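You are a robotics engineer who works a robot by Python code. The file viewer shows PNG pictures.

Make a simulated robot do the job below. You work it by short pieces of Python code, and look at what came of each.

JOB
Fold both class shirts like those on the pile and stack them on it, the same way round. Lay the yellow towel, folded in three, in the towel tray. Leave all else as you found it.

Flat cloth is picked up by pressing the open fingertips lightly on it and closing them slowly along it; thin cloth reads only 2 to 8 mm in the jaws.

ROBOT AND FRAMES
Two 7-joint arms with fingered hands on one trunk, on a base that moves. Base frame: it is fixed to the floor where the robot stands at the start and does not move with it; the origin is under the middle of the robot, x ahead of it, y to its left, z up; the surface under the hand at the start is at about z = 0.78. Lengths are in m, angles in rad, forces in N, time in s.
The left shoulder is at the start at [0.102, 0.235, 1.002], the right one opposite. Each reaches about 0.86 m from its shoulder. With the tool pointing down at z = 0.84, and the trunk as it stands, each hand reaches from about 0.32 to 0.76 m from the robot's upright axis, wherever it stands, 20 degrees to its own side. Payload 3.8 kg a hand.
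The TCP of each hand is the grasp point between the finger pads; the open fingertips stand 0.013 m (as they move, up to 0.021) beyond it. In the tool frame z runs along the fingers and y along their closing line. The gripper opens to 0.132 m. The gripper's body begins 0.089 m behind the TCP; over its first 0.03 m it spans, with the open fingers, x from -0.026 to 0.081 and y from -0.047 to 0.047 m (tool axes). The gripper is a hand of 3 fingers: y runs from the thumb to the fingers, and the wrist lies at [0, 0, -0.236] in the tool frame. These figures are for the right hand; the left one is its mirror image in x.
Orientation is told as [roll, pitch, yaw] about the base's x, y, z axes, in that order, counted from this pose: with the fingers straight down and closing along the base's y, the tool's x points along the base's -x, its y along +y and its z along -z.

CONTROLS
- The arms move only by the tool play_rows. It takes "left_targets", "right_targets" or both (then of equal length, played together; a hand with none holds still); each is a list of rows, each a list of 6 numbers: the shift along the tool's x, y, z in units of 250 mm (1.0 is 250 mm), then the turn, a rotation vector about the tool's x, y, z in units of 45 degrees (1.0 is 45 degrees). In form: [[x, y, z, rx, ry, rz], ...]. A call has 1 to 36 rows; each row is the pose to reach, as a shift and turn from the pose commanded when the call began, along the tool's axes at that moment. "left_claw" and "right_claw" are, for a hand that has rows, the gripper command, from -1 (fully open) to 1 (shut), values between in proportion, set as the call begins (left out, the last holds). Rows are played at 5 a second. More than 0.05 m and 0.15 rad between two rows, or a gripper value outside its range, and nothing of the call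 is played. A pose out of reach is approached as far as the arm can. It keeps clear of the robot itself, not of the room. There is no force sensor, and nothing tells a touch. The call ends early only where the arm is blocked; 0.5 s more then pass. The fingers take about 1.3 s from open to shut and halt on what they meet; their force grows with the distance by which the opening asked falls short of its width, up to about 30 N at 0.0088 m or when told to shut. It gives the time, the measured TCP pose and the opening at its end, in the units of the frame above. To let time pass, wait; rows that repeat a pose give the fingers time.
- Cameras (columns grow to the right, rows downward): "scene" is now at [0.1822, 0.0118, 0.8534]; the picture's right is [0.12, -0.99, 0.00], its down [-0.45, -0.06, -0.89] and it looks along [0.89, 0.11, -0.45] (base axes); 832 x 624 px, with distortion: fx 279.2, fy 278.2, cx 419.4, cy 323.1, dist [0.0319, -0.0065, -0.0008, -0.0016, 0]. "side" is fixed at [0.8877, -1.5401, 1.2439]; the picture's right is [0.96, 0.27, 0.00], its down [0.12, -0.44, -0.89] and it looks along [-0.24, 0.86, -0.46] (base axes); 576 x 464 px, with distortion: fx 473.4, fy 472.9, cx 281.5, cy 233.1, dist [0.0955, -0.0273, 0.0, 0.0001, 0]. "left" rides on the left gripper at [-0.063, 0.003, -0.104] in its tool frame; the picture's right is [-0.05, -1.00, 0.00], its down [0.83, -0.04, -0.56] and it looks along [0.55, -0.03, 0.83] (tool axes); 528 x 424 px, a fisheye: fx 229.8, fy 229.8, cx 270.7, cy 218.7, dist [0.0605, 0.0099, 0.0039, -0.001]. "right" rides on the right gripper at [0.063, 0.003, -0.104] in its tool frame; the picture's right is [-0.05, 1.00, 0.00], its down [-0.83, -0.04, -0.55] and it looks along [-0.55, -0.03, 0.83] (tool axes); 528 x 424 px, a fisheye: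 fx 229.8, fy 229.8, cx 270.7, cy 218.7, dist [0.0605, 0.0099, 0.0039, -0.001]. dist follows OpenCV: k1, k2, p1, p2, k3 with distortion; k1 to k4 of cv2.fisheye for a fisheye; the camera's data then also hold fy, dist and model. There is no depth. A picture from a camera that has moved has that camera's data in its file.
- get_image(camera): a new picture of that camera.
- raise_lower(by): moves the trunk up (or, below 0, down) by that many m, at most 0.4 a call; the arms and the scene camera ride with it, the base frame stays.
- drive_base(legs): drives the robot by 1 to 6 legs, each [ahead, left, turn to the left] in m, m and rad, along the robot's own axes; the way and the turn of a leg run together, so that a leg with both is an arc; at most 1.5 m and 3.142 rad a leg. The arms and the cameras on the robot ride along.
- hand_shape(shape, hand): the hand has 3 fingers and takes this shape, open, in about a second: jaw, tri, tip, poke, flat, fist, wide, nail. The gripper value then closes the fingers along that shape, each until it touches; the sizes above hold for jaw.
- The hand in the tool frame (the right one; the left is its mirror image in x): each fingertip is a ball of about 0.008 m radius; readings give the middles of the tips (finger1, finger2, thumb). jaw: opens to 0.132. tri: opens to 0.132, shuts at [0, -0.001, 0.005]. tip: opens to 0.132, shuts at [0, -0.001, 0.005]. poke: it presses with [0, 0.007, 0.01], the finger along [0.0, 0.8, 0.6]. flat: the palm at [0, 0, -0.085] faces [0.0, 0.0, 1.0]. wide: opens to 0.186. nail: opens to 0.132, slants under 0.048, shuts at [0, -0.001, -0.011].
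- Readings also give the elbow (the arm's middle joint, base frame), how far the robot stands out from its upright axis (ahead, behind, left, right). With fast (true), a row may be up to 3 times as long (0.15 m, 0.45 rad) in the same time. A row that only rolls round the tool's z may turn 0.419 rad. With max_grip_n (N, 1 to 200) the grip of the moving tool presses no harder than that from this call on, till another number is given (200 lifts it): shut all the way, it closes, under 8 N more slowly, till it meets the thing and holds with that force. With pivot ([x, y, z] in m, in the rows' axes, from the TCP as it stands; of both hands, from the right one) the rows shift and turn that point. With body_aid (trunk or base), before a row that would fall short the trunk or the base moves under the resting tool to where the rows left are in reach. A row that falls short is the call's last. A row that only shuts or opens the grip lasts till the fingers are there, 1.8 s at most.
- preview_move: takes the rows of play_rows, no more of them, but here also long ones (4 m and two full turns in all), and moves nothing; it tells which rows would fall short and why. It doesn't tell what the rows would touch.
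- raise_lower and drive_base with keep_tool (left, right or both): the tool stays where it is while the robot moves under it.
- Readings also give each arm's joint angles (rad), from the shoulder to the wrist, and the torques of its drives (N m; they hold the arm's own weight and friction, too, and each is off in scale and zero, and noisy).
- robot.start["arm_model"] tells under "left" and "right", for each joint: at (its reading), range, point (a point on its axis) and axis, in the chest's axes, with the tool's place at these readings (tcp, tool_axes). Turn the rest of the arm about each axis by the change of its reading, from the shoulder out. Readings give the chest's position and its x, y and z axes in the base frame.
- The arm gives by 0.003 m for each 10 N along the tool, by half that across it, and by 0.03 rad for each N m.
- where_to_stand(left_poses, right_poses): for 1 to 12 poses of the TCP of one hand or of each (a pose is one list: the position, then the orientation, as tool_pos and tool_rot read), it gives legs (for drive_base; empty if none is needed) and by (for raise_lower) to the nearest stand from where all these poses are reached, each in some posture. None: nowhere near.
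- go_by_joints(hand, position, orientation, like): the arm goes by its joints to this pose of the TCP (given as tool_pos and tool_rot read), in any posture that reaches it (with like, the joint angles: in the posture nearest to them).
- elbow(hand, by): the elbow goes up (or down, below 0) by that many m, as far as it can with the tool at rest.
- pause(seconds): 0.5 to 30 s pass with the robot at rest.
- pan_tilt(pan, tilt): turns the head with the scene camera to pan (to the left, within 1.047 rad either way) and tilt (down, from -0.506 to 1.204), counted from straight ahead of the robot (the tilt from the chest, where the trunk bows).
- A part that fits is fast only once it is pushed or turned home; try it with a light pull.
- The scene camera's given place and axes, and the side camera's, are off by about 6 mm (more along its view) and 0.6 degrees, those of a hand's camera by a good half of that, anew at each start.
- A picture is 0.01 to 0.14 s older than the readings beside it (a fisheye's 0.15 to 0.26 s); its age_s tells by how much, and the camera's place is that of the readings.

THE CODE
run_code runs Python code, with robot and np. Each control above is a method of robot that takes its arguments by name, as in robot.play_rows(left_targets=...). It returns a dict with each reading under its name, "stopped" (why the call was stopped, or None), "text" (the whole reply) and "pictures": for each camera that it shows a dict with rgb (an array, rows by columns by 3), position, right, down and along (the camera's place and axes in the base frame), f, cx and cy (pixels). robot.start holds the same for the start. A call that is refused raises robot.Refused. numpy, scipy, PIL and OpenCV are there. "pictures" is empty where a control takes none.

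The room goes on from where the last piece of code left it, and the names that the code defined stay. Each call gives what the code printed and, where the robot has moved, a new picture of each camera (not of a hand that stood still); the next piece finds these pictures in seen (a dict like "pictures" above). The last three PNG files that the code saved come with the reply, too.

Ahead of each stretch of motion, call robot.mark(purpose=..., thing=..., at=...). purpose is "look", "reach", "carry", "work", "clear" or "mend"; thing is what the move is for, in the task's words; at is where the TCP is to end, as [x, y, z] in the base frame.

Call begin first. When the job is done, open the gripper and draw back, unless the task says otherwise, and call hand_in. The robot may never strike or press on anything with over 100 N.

Request:
begin()

```text
The code runs in /workdir/runs/start0.
clock: 0.0
left_tool_pos: [0.4562, 0.1975, 0.925]
left_tool_rot: [-0.001, 0.001, 0.0]
left_finger_gap: 0.132
left_shape: jaw
left_fingertips: [[-0.0117, 0.0734, 0.0054], [0.0122, 0.0739, 0.0047], [-0.0007, -0.0753, 0.005]]
left_joint angles: [1.887, 1.215, -0.703, 1.977, -1.319, 2.011, -0.304]
left_joint torques: [15.46, 4.47, 3.8, -0.48, -0.04, 0.02, 0.01]
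left_elbow: [0.3511, 0.4425, 1.0294]
right_tool_pos: [0.3961, -0.1925, 0.9068]
right_tool_rot: [0.001, -0.003, 0.001]
right_finger_gap: 0.1319
right_shape: jaw
right_fingertips: [[0.0117, 0.0738, 0.005], [-0.0121, 0.0747, 0.0055], [0.0002, -0.0755, 0.0044]]
right_joint angles: [1.78, 1.234, -0.585, 2.22, 1.902, -1.998, -0.103]
right_joint torques: [12.13, 5.29, 6.9, -1.86, 0.02, -0.03, -0.05]
right_elbow: [0.3399, -0.4538, 1.0125]
trunk travel left (down, up): [-0.3, 0.182]
robot x, y, heading: [-0.002, 0.0016, -0.002]
stands out: [0.544, 0.289, 0.516, 0.529]
chest position: [0.0551, -0.0007, 1.0019]
chest axes: [[0.8433, 0.0, -0.5375], [0.0, 1.0, 0.0], [0.5375, 0.0, 0.8433]]
head pan, tilt: [0.122, 0.469]
at 0 s; pictures: scene, right, left, side
```

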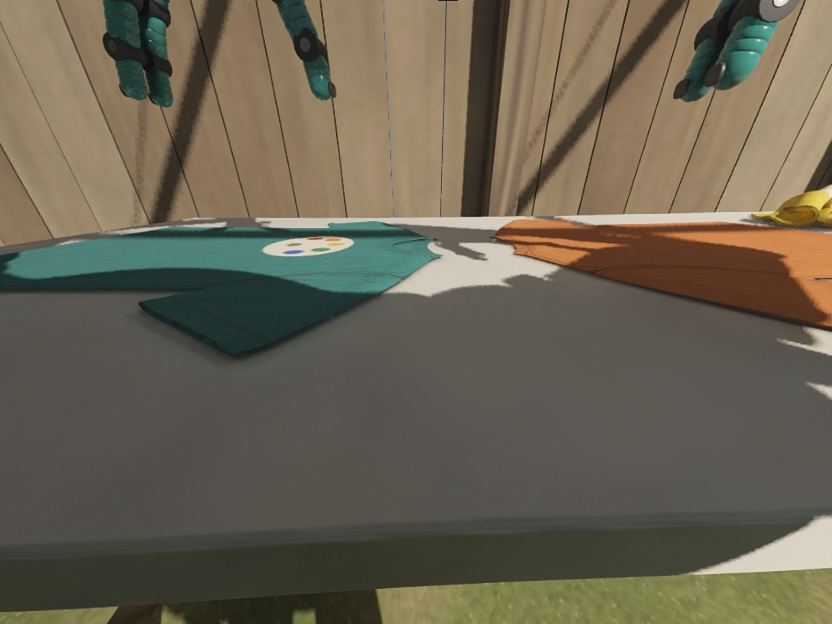

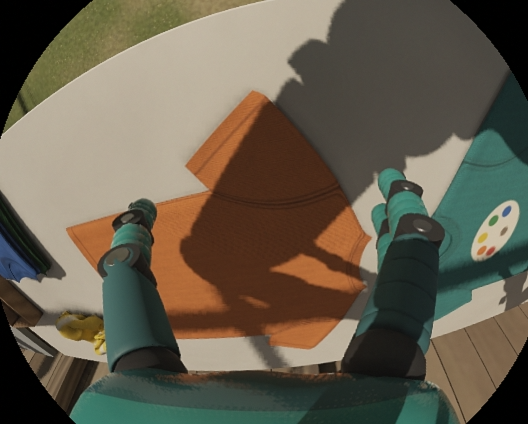

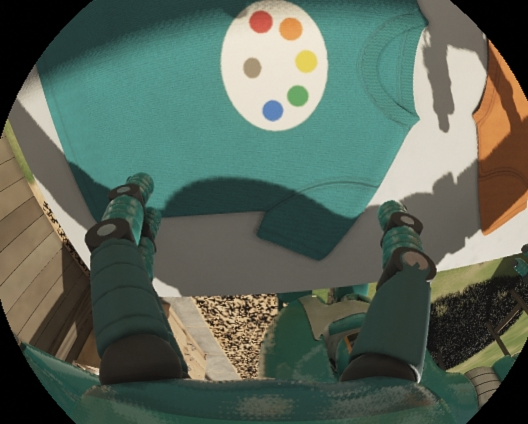

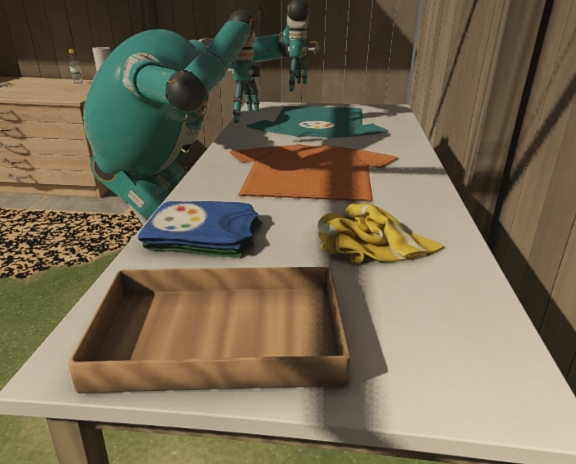

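```python
import cv2, numpy as np
from PIL import Image
st=robot.start
print(st.keys())
print(st['text'])
for k,p in st['pictures'].items():
    print(k,{a:(b if a!='rgb' else b.shape) for a,b in p.items()})
def save(p,name,s=2,crop=None):
    im=p['rgb'] if isinstance(p,dict) else p
    if crop: im=im[crop[1]:crop[3],crop[0]:crop[2]]
    im=cv2.resize(im,None,fx=s,fy=s,interpolation=cv2.INTER_CUBIC)
    Image.fromarray(im).save(name)
save(st['pictures']['side'],'side.png',3)
save(st['pictures']['side'],'side2.png',6,(120,180,300,280))
print(st['arm_model'])
```

```text
dict_keys(['stopped', 'text', 'clock', 'left_tool_pos', 'left_tool_rot', 'left_finger_gap', 'left_shape', 'left_fingertips', 'left_joint angles', 'left_joint torques', 'left_elbow', 'right_tool_pos', 'right_tool_rot', 'right_finger_gap', 'right_shape', 'right_fingertips', 'right_joint angles', 'right_joint torques', 'right_elbow', 'trunk travel left (down, up)', 'robot x, y, heading', 'stands out', 'chest position', 'chest axes', 'head pan, tilt', 'pictures', 'arm_model'])
clock: 0.0
left_tool_pos: [0.4562, 0.1975, 0.925]
left_tool_rot: [-0.001, 0.001, 0.0]
left_finger_gap: 0.132
left_shape: jaw
left_fingertips: [[-0.0117, 0.0734, 0.0054], [0.0122, 0.0739, 0.0047], [-0.0007, -0.0753, 0.005]]
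left_joint angles: [1.887, 1.215, -0.703, 1.977, -1.319, 2.011, -0.304]
left_joint torques: [15.46, 4.47, 3.8, -0.48, -0.04, 0.02, 0.01]
left_elbow: [0.3511, 0.4425, 1.0294]
right_tool_pos: [0.3961, -0.1925, 0.9068]
right_tool_rot: [0.001, -0.003, 0.001]
right_finger_gap: 0.1319
right_shape: jaw
right_fingertips: [[0.0117, 0.0738, 0.005], [-0.0121, 0.0747, 0.0055], [0.0002, -0.0755, 0.0044]]
right_joint angles: [1.78, 1.234, -0.585, 2.22, 1.902, -1.998, -0.103]
right_joint torques: [12.13, 5.29, 6.9, -1.86, 0.02, -0.03, -0.05]
right_elbow: [0.3399, -0.4538, 1.0125]
trunk travel left (down, up): [-0.3, 0.182]
robot x, y, heading: [-0.002, 0.0016, -0.002]
stands out: [0.544, 0.289, 0.516, 0.529]
chest position: [0.0551, -0.0007, 1.0019]
chest axes: [[0.8433, 0.0, -0.5375], [0.0, 1.0, 0.0], [0.5375, 0.0, 0.8433]]
head pan, tilt: [0.122, 0.469]
scene {'position': array([0.1822, 0.0118, 0.8534]), 'right': array([ 0.122 , -0.9925,  0.    ]), 'down': array([-0.4489, -0.0552, -0.8919]), 'along': array([ 0.8852,  0.1088, -0.4523]), 'f': 279.2, 'cx': 419.4, 'cy': 323.1, 'fy': 278.2, 'dist': array([ 0.0319, -0.0065, -0.0008, -0.0016,  0.    ]), 'model': 'radial', 'age_s': 0.107, 'rgb': (624, 832, 3)}
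right {'position': array([ 0.332 , -0.1882,  1.0096]), 'right': array([4.990e-02, 9.988e-01, 4.000e-04]), 'down': array([ 0.8291, -0.0417,  0.5576]), 'along': array([ 0.5569, -0.0274, -0.8301]), 'f': 229.8, 'cx': 270.7, 'cy': 218.7, 'fy': 229.8, 'dist': array([ 0.0605,  0.0099,  0.0039, -0.001 ]), 'model': 'fisheye', 'age_s': 0.195, 'rgb': (424, 528, 3)}
left {'position': array([0.5196, 0.2009, 1.0293]), 'right': array([ 5.150e-02, -9.986e-01,  3.000e-04]), 'down': array([-0.8313, -0.0427,  0.5541]), 'along': array([-0.5533, -0.0288, -0.8325]), 'f': 229.8, 'cx': 270.7, 'cy': 218.7, 'fy': 229.8, 'dist': array([ 0.0605,  0.0099,  0.0039, -0.001 ]), 'model': 'fisheye', 'age_s': 0.21, 'rgb': (424, 528, 3)}
side {'position': array([ 0.8877, -1.5401,  1.2439]), 'right': array([0.9634, 0.268 , 0.    ]), 'down': array([ 0.1226, -0.4408, -0.8892]), 'along': array([-0.2383,  0.8567, -0.4575]), 'f': 473.4, 'cx': 281.5, 'cy': 233.1, 'fy': 472.9, 'dist': array([ 0.0955, -0.0273,  0.    ,  0.0001,  0.    ]), 'model': 'radial', 'age_s': 0.107, 'rgb': (464, 576, 3)}
{'left': {'at': [1.88688, 1.21423, -0.70319, 1.97816, -1.31895, 2.00992, -0.30299], 'range': [[-1.15192, 2.96706], [-0.40143, 2.56563], [-2.56563, 2.56563], [0.03491, 2.51327], [-2.86234, 2.86234], [-2.00713, 2.00713], [-3.00197, 3.00197]], 'point': [[0.02, 0.1739, 0.0], [0.0394, 0.235, 0.0255], [0.0955, 0.3028, 0.0657], [0.2338, 0.442, 0.181], [0.2524, 0.3713, 0.2488], [0.2523, 0.1965, 0.3508], [0.2819, 0.1965, 0.3044]], 'axis': [[0.0, -0.9553, -0.2955], [-0.3109, -0.2809, 0.908], [-0.5801, -0.7006, -0.4154], [0.7753, -0.3187, -0.5453], [0.0006, 0.8638, -0.5039], [0.8049, 0.2987, 0.5128], [-0.5374, 0.0001, 0.8433]], 'slides': [False, False, False, False, False, False, False], 'tcp': [0.3793, 0.1965, 0.1515], 'tool_axes': [[-0.8433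, -0.0003, -0.5374], [-0.0002, 1.0, -0.0003], [0.5374, -0.0001, -0.8433]]}, 'right': {'at': [1.78058, 1.23342, -0.58434, 2.22023, 1.90171, -1.99805, -0.10297], 'range': [[-1.15192, 2.96706], [-0.40143, 2.56563], [-2.56563, 2.56563], [0.03491, 2.51327], [-2.86234, 2.86234], [-2.00713, 2.00713], [-3.00197, 3.00197]], 'point': [[0.02, -0.1739, 0.0], [0.04, -0.2356, 0.0235], [0.0962, -0.3064, 0.058], [0.2353, -0.4542, 0.1611], [0.2398, -0.3747, 0.2212], [0.2105, -0.1915, 0.3018], [0.2402, -0.1915, 0.2555]], 'axis': [[0.0, -0.9553, 0.2955], [0.2082, -0.289, -0.9344], [0.582, -0.7312, 0.3558], [-0.7705, -0.356, 0.5288], [-0.1449, 0.9056, 0.3985], [0.8374, -0.1023, 0.537], [0.5397, -0.0007, -0.8418]], 'slides': [False, False, False, False, False, False, False], 'tcp': [0.3381, -0.1916, 0.1029], 'tool_axes': [[-0.8418, -0.0005, -0.5397], [-0.0001, 1.0, -0.0009], [0.5397, -0.0007, -0.8418]]}}
at 0 s; pictures: side.png, side2.png
```

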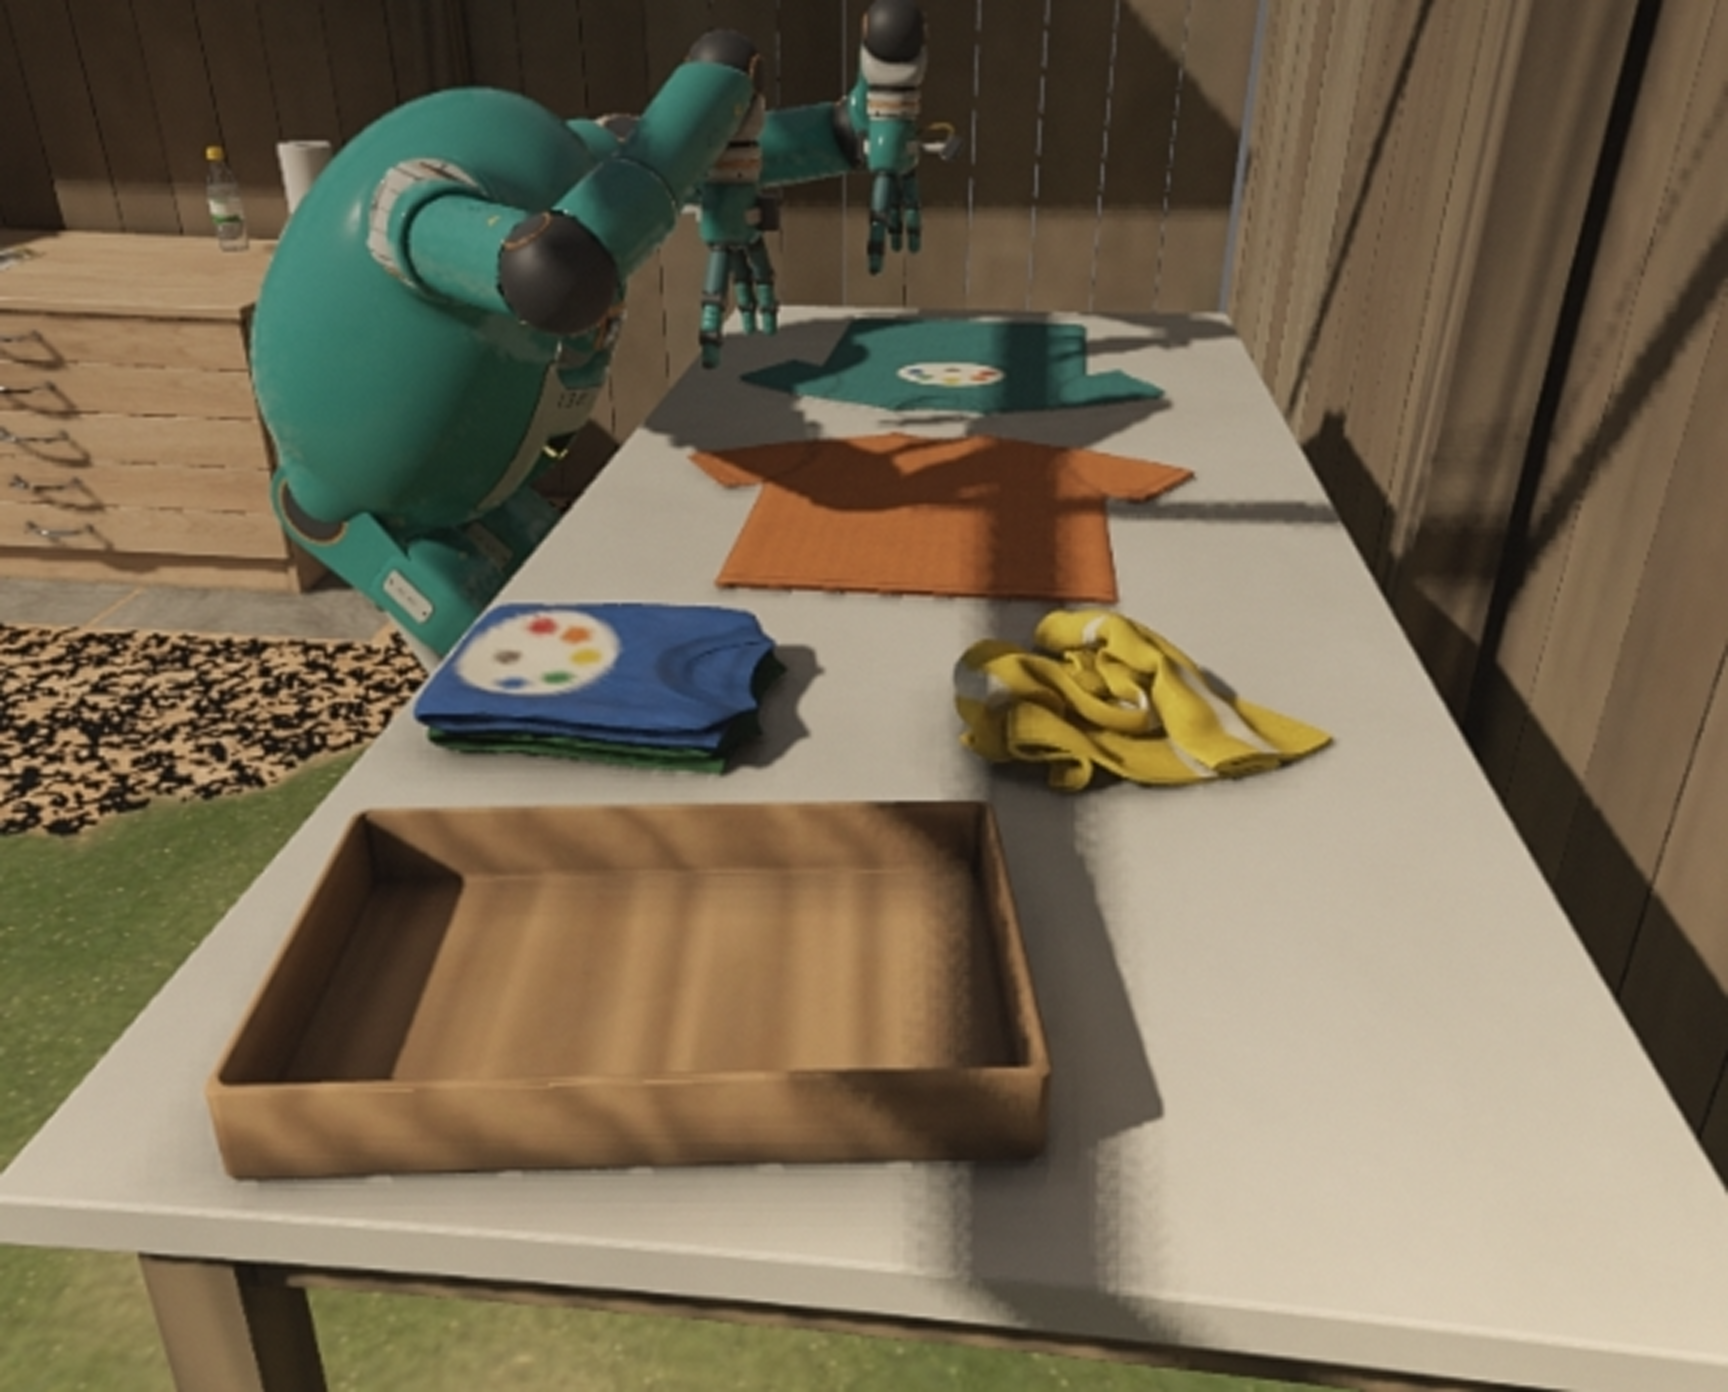

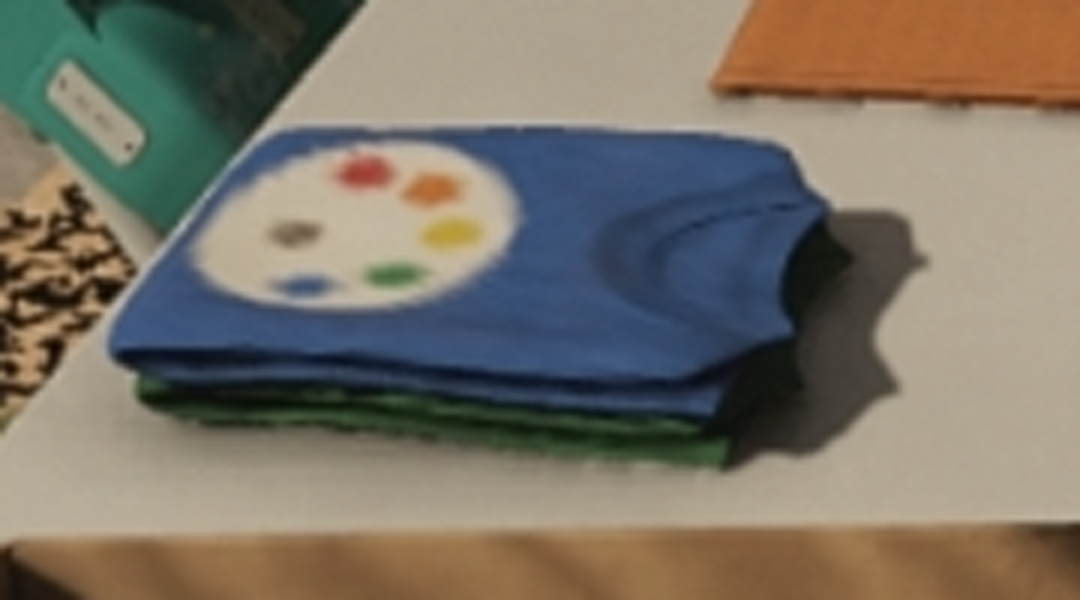

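```python
from scipy.spatial.transform import Rotation as Rot
def proj(p,P):
    P=np.asarray(P,float); sh=P.shape[:-1]; P=P.reshape(-1,3)-p['position']
    X=P@p['right'];Y=P@p['down'];Z=P@p['along']
    d=p['dist']
    if p['model']=='fisheye':
        r=np.hypot(X,Y)+1e-12; th=np.arctan2(r,Z)
        thd=th*(1+d[0]*th**2+d[1]*th**4+d[2]*th**6+d[3]*th**8)
        u=p['f']*thd*X/r+p['cx']; v=p['fy']*thd*Y/r+p['cy']
        bad=th>1.35
    else:
        Zs=np.where(Z>1e-3,Z,1e-3); x=X/Zs;y=Y/Zs;r2=x*x+y*y
        k=1+d[0]*r2+d[1]*r2**2+d[4]*r2**3
        u=p['f']*(x*k+2*d[2]*x*y+d[3]*(r2+2*x*x))+p['cx']; v=p['fy']*(y*k+d[2]*(r2+2*y*y)+2*d[3]*x*y)+p['cy']
        bad=(Z<=1e-3)|(r2>(4.5 if p['f']<400 else 1.5))
    u=np.where(bad,-1000,u);v=np.where(bad,-1000,v)
    return np.stack([u,v],-1).reshape(*sh,2)
def ray(p,u,v):
    K=np.array([[p['f'],0,p['cx']],[0,p['fy'],p['cy']],[0,0,1.]])
    if p['model']=='fisheye':
        a=(u-p['cx'])/p['f'];b=(v-p['cy'])/p['fy'];rd=np.hypot(a,b)+1e-12;d=p['dist'];th=rd
        for i in range(30): th=rd/(1+d[0]*th**2+d[1]*th**4+d[2]*th**6+d[3]*th**8)*0.5+0.5*th
        c=np.array([np.sin(th)*a/rd,np.sin(th)*b/rd,np.cos(th)])
    else:
        q=cv2.undistortPointsIter(np.array([[[u,v]]],float),K,np.array(p['dist'],float),None,None,(3,50,1e-9))[0,0]
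        c=np.array([q[0],q[1],1.])
    r=c[0]*p['right']+c[1]*p['down']+c[2]*p['along']
    return r/np.linalg.norm(r)
ZT=0.78
def back(p,u,v,z=None):
    z=ZT if z is None else z
    r=ray(p,u,v); return p['position']+r*(z-p['position'][2])/r[2]
def tri(obs):
    A=np.zeros((3,3));b=np.zeros(3)
    for p,u,v in obs:
        r=ray(p,u,v);M=np.eye(3)-np.outer(r,r);A+=M;b+=M@p['position']
    X=np.linalg.solve(A,b)
    return X,[np.round(proj(p,X)-[u,v],1) for p,u,v in obs]
def top(p,xr,yr,z=None,res=0.001,grid=0.05,name=None,pts=None):
    # image: up=+x, left=+y
    z=ZT if z is None else z
    xs=np.arange(xr[1],xr[0],-res);ys=np.arange(yr[1],yr[0],-res)
    G=np.stack([np.repeat(xs[:,None],len(ys),1),np.repeat(ys[None],len(xs),0),np.full((len(xs),len(ys)),z)],-1)
    uv=proj(p,G).astype(np.float32)
    im=cv2.remap(p['rgb'],uv[...,0],uv[...,1],cv2.INTER_CUBIC)
    im=np.ascontiguousarray(im)
    if grid:
        ov=im.copy()
        for x in np.arange(np.ceil(xr[0]/grid)*grid,xr[1],grid):
            r=int(round((xr[1]-x)/res));cv2.line(ov,(0,r),(im.shape[1],r),(255,255,255),1)
        for y in np.arange(np.ceil(yr[0]/grid)*grid,yr[1],grid):
            c=int(round((yr[1]-y)/res));cv2.line(ov,(c,0),(c,im.shape[0]),(255,255,255),1)
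        im=cv2.addWeighted(ov,0.3,im,0.7,0)
        for x in np.arange(np.ceil(xr[0]/grid)*grid,xr[1],grid):
            r=int(round((xr[1]-x)/res));cv2.putText(im,'%.2f'%x,(2,r-2),0,0.4,(255,0,255),1)
        for y in np.arange(np.ceil(yr[0]/grid)*grid,yr[1],grid):
            c=int(round((yr[1]-y)/res));cv2.putText(im,'%.2f'%y,(c+2,12),0,0.4,(255,0,255),1)
    if pts is not None:
        for q in pts: cv2.circle(im,(int(round((yr[1]-q[1])/res)),int(round((xr[1]-q[0])/res))),4,(255,0,0),1)
    if name: Image.fromarray(im).save(name)
    return im
P0=st['pictures']
top(P0['side'],(0.15,1.1),(-1.25,0.85),res=0.0013,grid=0.1,name='t1.png')
top(P0['right'],(0.15,1.1),(-0.85,0.3),res=0.001,name='t2.png')
top(P0['left'],(0.15,0.9),(-0.3,0.7),res=0.001,name='t3.png');
```

```text
at 0 s; pictures: t1.png, t2.png, t3.png
```

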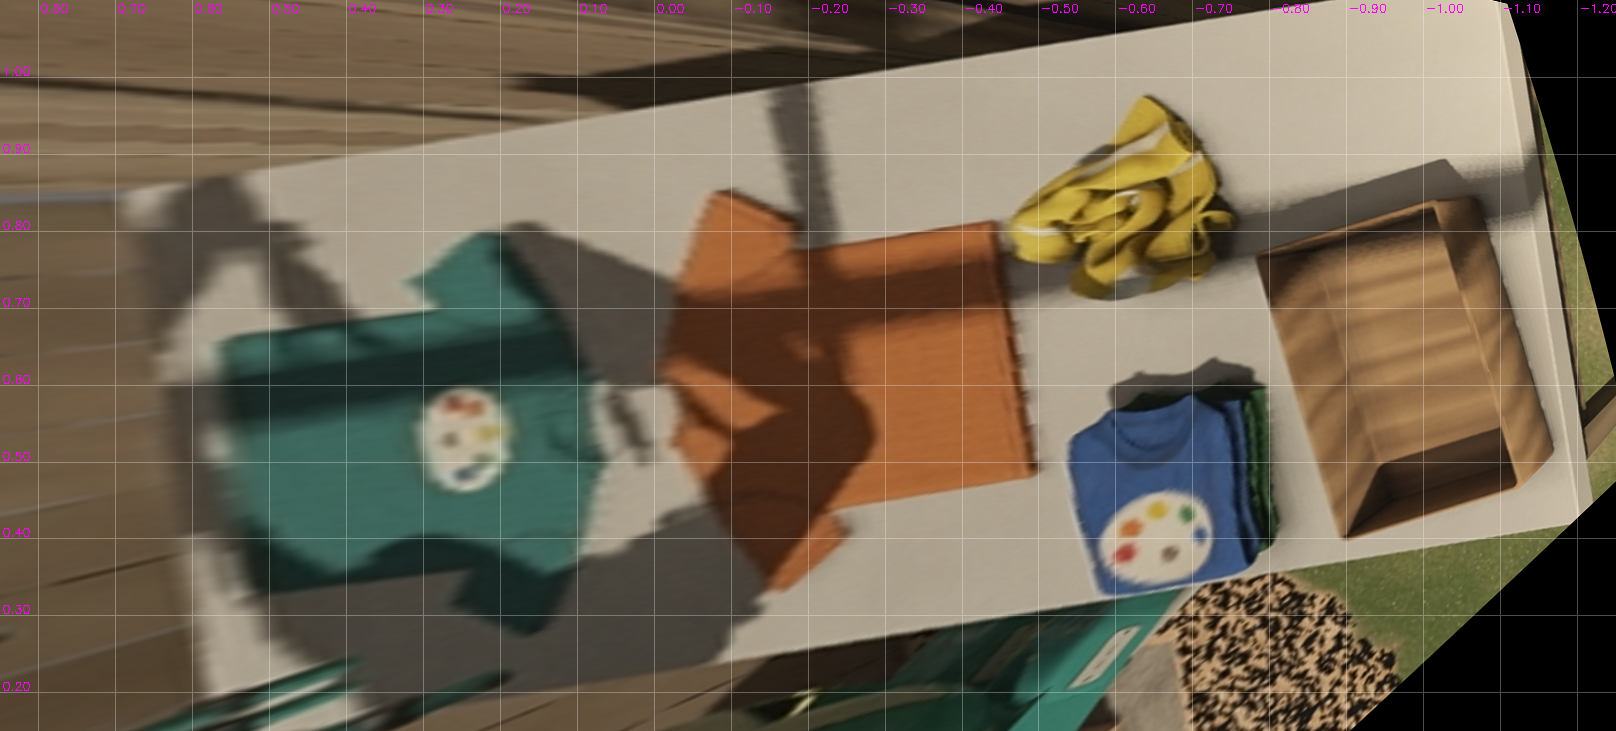

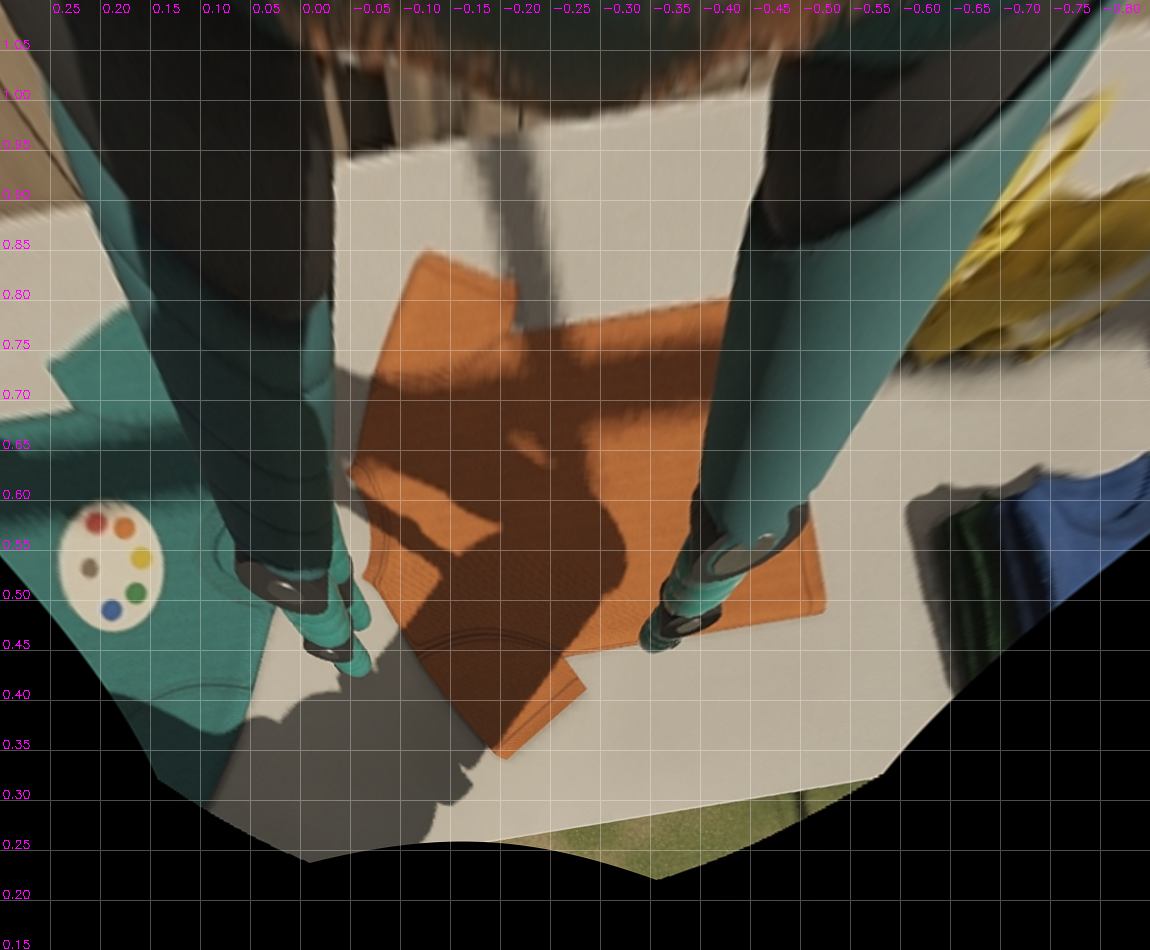

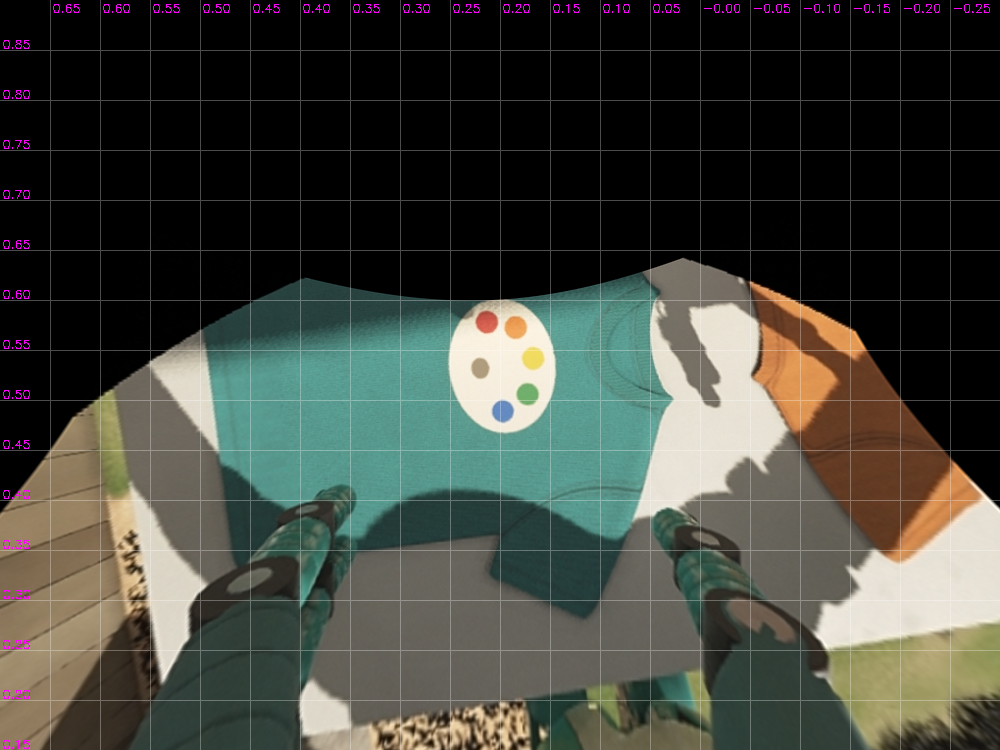

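```python
import time
save(P0['right'],'a.png',3)
save(P0['left'],'b.png',3)
save(P0['scene'],'c.png',4,(220,200,620,370))
```

```text
at 0 s; pictures: a.png, b.png, c.png
```

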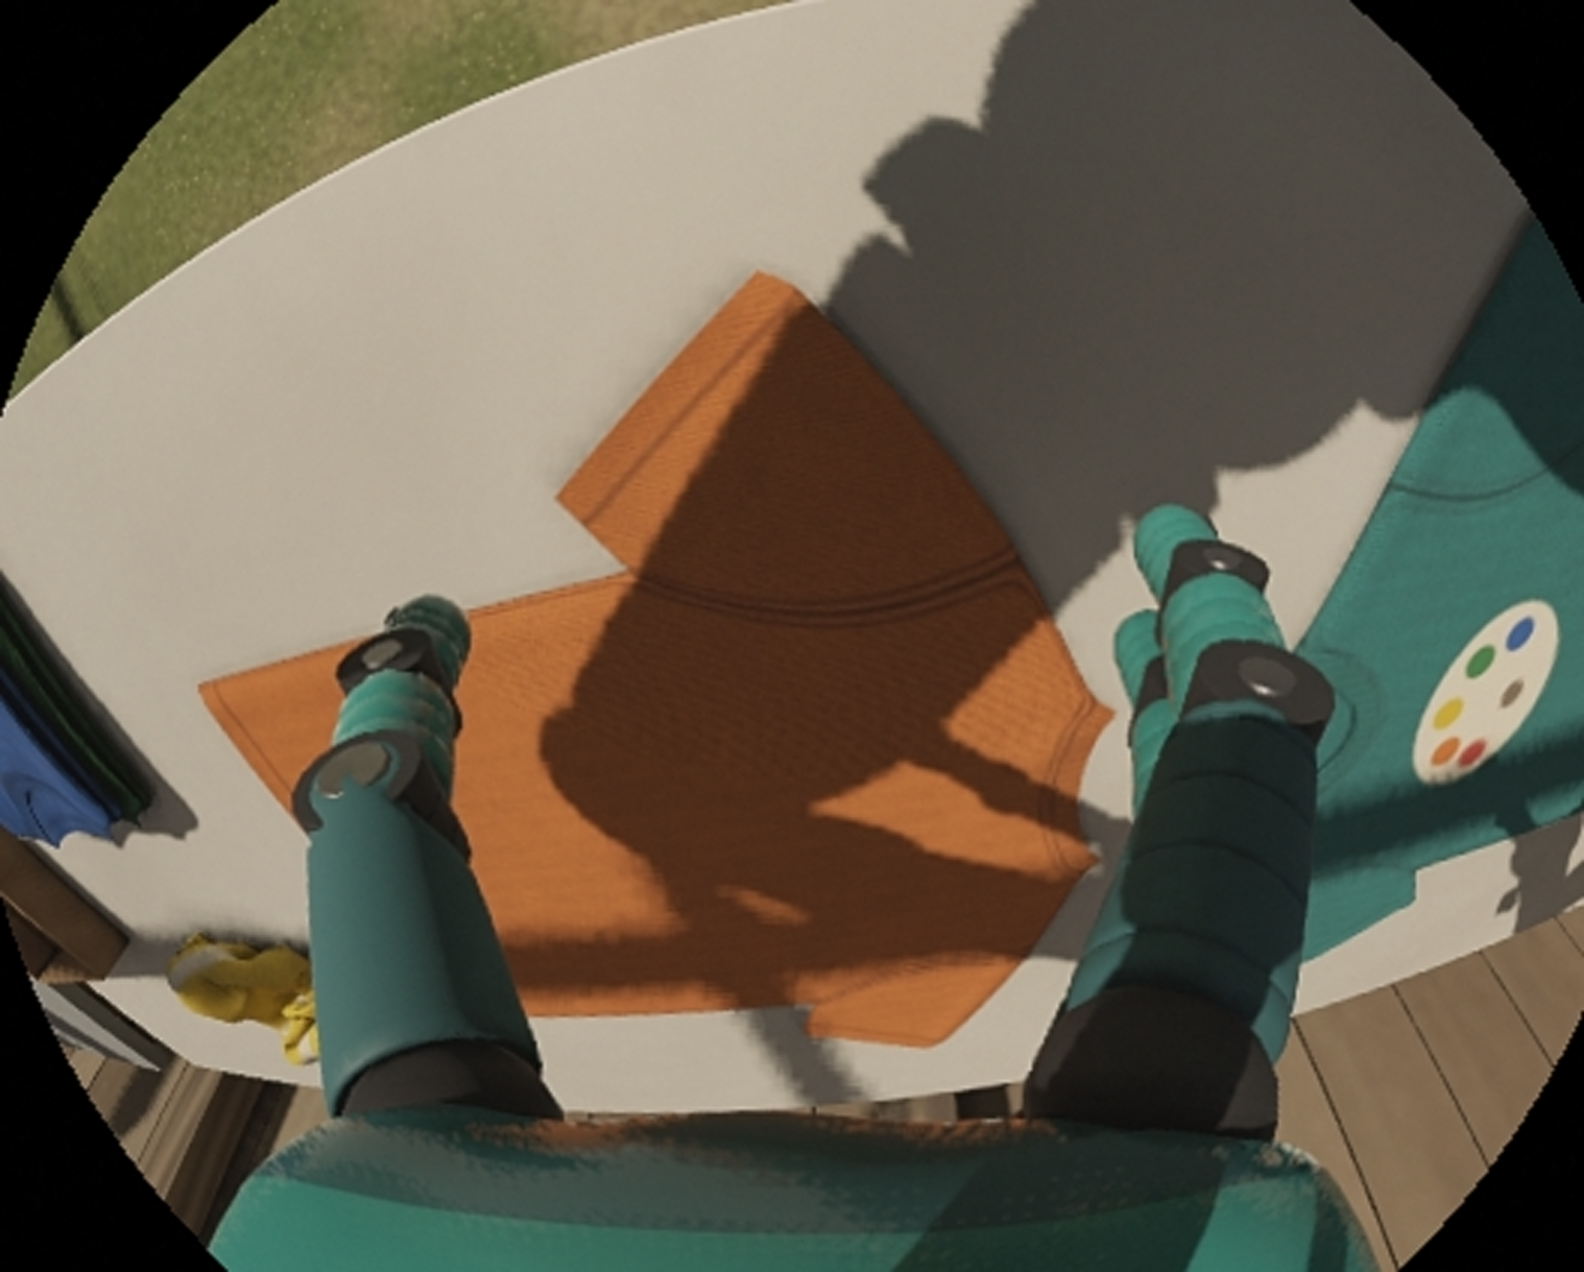

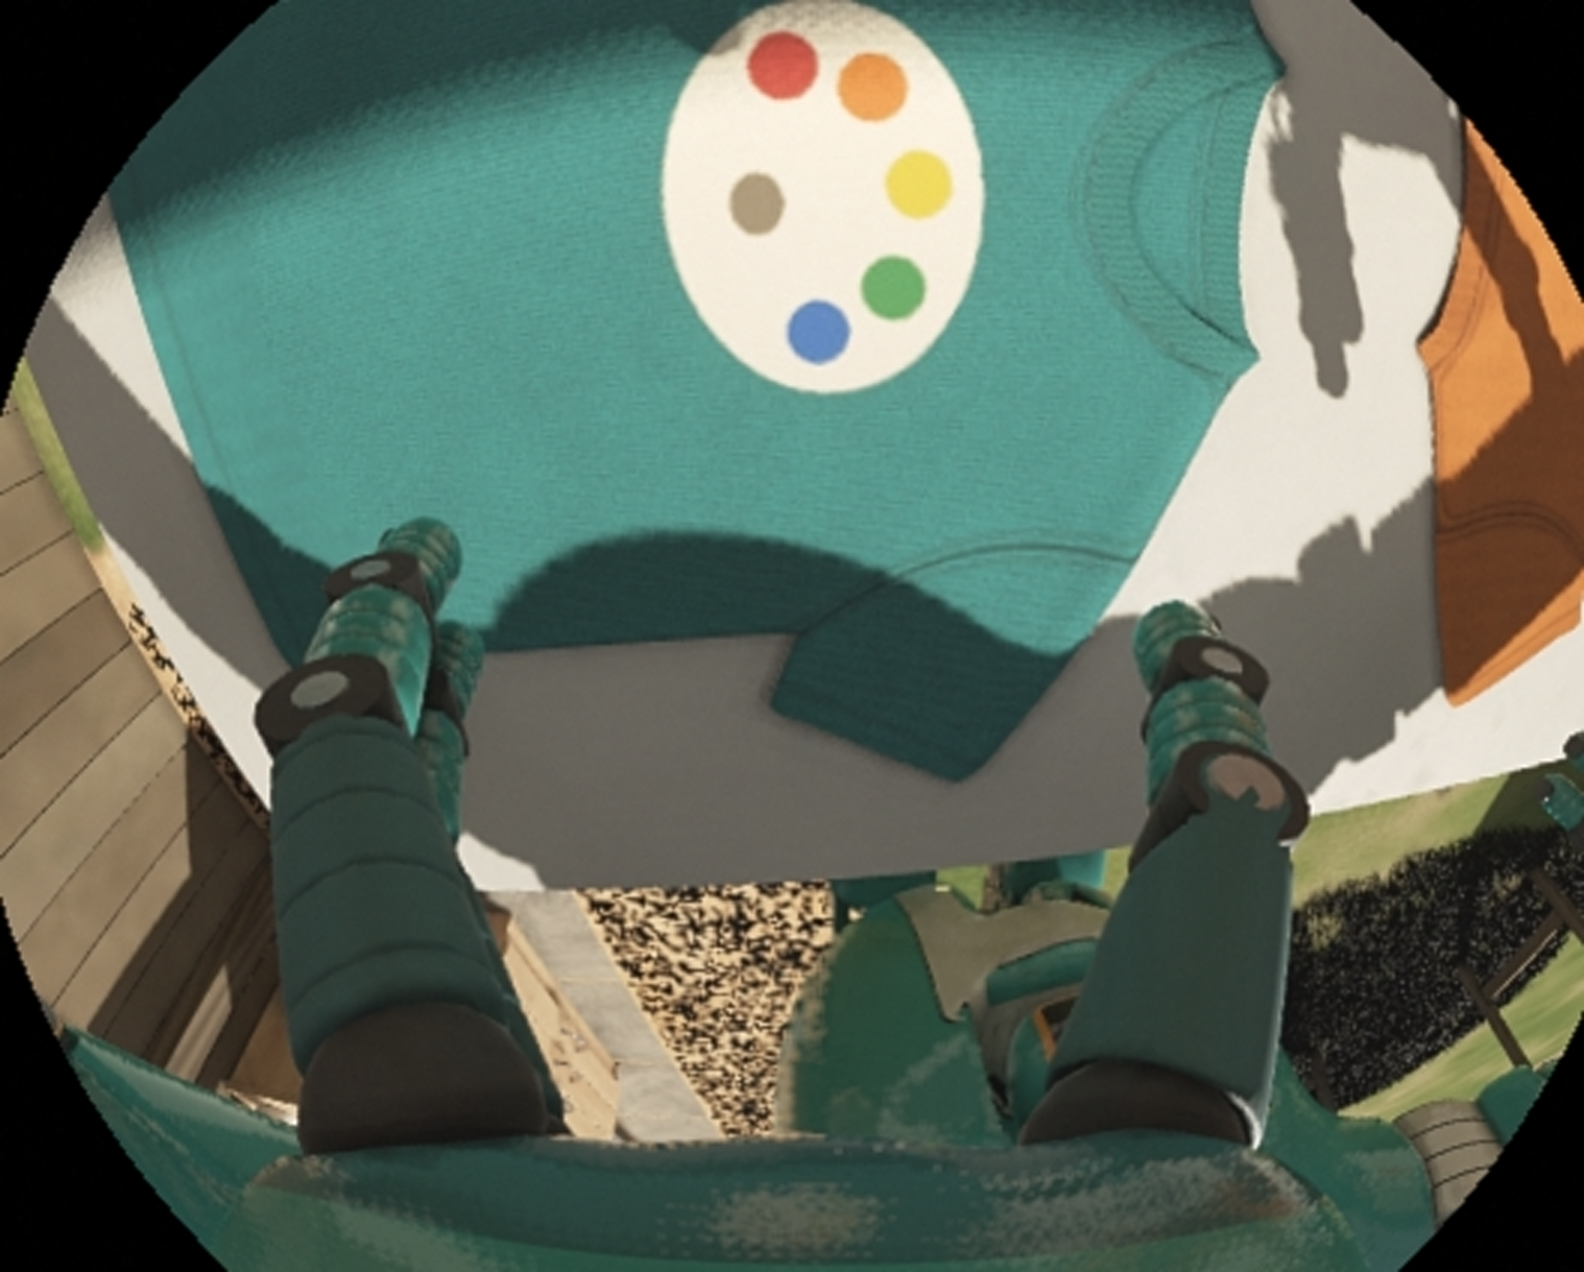

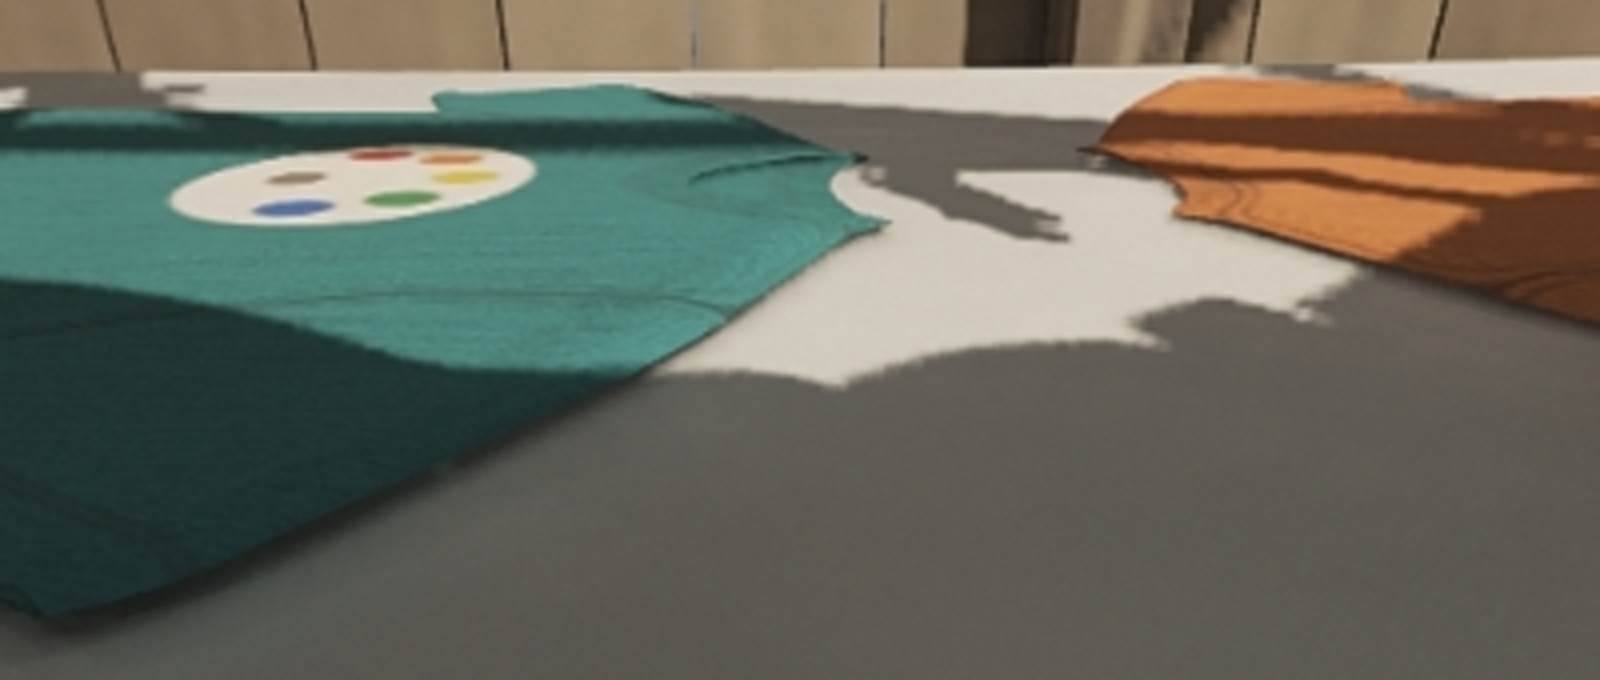

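```python
def px(x,y,s=3,o=(0,0)): return ((x+0.5)/s-0.5+o[0],(y+0.5)/s-0.5+o[1])
Rr=P0['right'];Ll=P0['left'];Sc=P0['scene'];Sd=P0['side']
pts={'red':((1471,753),(783,65),(380,155)),'orange':((1444,751),(872,87),(451,159)),'yellow':((1448,714),(918,184),(466,178)),'green':((1480,661),(893,288),(402,199)),'blue':((1520,634),(818,331),(293,208)),'grey':((1512,693),(757,203),(297,178))}
for k,(a,b,c) in pts.items():
    print(k,*[np.round(t,4) for t in tri([(Rr,*px(*a)),(Ll,*px(*b))])],'|',*[np.round(t,4) for t in tri([(Rr,*px(*a)),(Ll,*px(*b)),(Sc,*px(*c,4,(220,200)))])][:1])
print('neck',tri([(Rr,*px(1113,712)),(Ll,*px(1418,345))]))
print('sleeve',tri([(Rr,*px(760,270)),(Ll,*px(1455,708))]))
# table edge
E=[back(Rr,*px(*q)) for q in [(10,405),(300,192),(600,50),(780,3)]]+[back(Ll,*px(*q)) for q in [(500,892),(800,880),(1100,850),(1400,798),(1530,768)]]
E=np.array(E);print(E.round(4))
m=np.polyfit(E[:,1],E[:,0],1);print(m,np.degrees(np.arctan(-m[0])))
```

```text
red [0.5812 0.213  0.7745] [[ 0.5 -0.7]
 [ 0.8 -1.4]] | [0.5804 0.2127 0.777 ]
orange [0.5756 0.1836 0.7745] [[ 0.5 -0.8]
 [ 0.9 -1.5]] | [0.5749 0.1836 0.7771]
yellow [0.5443 0.166  0.7759] [[ 0.7 -1. ]
 [ 1.1 -1.6]] | [0.544  0.1661 0.7776]
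green [0.5079 0.1714 0.7758] [[ 0.8 -1. ]
 [ 1.1 -1.8]] | [0.5078 0.1715 0.7779]
blue [0.491  0.1966 0.7762] [[ 0.9 -0.9]
 [ 1.  -1.8]] | [0.4909 0.1966 0.7782]
grey [0.5341 0.2196 0.7756] [[ 0.6 -0.7]
 [ 0.8 -1.4]] | [0.5338 0.2191 0.7778]
neck (array([ 0.52506167, -0.05944643,  0.77460828]), [array([ 0.5, -1.1]), array([ 1. , -0.7])])
sleeve (array([ 0.33786189, -0.20389472,  0.77819455]), [array([ 1.2, -2.8]), array([ 1.1, -1. ])])
[[ 0.323  -0.5692  0.78  ]
 [ 0.2871 -0.3604  0.78  ]
 [ 0.2667 -0.248   0.78  ]
 [ 0.2589 -0.194   0.78  ]
 [ 0.1652  0.3812  0.78  ]
 [ 0.1999  0.1919  0.78  ]
 [ 0.2276  0.0183  0.78  ]
 [ 0.2619 -0.2017  0.78  ]
 [ 0.2835 -0.3366  0.78  ]]
[-0.1627497   0.22880668] 9.243824473294934
at 0 s; pictures: none, as the robot has not moved
```

```python
ZT=0.777
TH=np.radians(9.25)
RT=Rot.from_euler('z',TH).as_matrix()   # table->base
def T2B(p): return RT@np.asarray(p,float)
def B2T(p): return RT.T@np.asarray(p,float)
def camT(p):
    q=dict(p)
    for k in ('position','right','down','along'): q[k]=RT.T@np.asarray(p[k])
    return q
def topT(p,ur,vr,**k): return top(camT(p),ur,vr,**k)
def bk(p,u,v,z=None): return B2T(back(p,u,v,z))
for n,q in dict(hem_near=(198,687),armpit_near=(628,570),sl_low=(556,497),sl_top=(760,270),sl_top2=(792,285),neck_n=(1113,712),neck_f=(1100,858),fsl_top=(938,1047),fsl_low=(808,1036),f_armpit=(810,1005),shoulder_n=(1020,555)).items():
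    print('orange',n,bk(Rr,*px(*q)).round(3))
for n,q in dict(armpit=(797,632),sl_low=(772,707),sl_top=(960,782),neck_n=(1260,355),neck_f=(1286,70),hem1=(120,230),hem2=(280,660),side=(490,652)).items():
    print('teal',n,bk(Ll,*px(*q)).round(3))
for n,q in dict(o_hem_n=(716,585),o_hem_f=(1117,602),o_fsl=(1194,472),o_nsl=(690,458),o_neck_n=(897,434),t_nsl=(740,378),t_fsl=(1165,396),t_hem_n=(850,320),t_hem_f=(1086,325),tray_nl=(228,1178),tray_nr=(1045,1160),g_fold=(428,742),g_sh=(724,772),tab_far_left=(1228,314),tab_end=(800,1280),tab_end2=(50,1200),tab_far=(1600,960),tab_near=(200,935)).items():
    print('side',n,bk(Sd,*px(*q)).round(3))
topT(Sd,(0.15,1.0),(-1.35,-0.5),res=0.0008,name='t1.png',z=0.82);
```

```text
orange hem_near [ 0.4   -0.6    0.777]
orange armpit_near [ 0.396 -0.333  0.777]
orange sl_low [ 0.361 -0.349  0.777]
orange sl_top [ 0.303 -0.257  0.777]
orange sl_top2 [ 0.31  -0.249  0.777]
orange neck_n [ 0.508 -0.145  0.777]
orange neck_f [ 0.615 -0.145  0.777]
orange fsl_top [ 0.827 -0.253  0.777]
orange fsl_low [ 0.78  -0.346  0.777]
orange f_armpit [ 0.731 -0.334  0.777]
orange shoulder_n [ 0.421 -0.185  0.777]
teal armpit [0.392 0.139 0.777]
teal sl_low [0.353 0.155 0.777]
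teal sl_top [0.294 0.067 0.777]
teal neck_n [ 0.5   -0.056  0.777]
teal neck_f [ 0.608 -0.06   0.777]
teal hem1 [0.627 0.401 0.777]
teal hem2 [0.407 0.412 0.777]
teal side [0.398 0.282 0.777]
side o_hem_n [ 0.396 -0.559  0.777]
side o_hem_f [ 0.733 -0.559  0.777]
side o_fsl [ 0.831 -0.208  0.777]
side o_nsl [ 0.302 -0.215  0.777]
side o_neck_n [ 0.515 -0.103  0.777]
side t_nsl [0.297 0.118 0.777]
side t_fsl [0.826 0.085 0.777]
side t_hem_n [0.401 0.464 0.777]
side t_hem_f [0.745 0.463 0.777]
side tray_nl [ 0.316 -1.234  0.777]
side tray_nr [ 0.664 -1.189  0.777]
side g_fold [ 0.256 -0.853  0.777]
side g_sh [ 0.461 -0.871  0.777]
side tab_far_left [0.956 0.549 0.777]
side tab_end [ 0.566 -1.264  0.777]
side tab_end2 [ 0.249 -1.252  0.777]
side tab_far [ 0.951 -1.011  0.777]
side tab_near [ 0.216 -1.072  0.777]
at 0 s; pictures: t1.png
```

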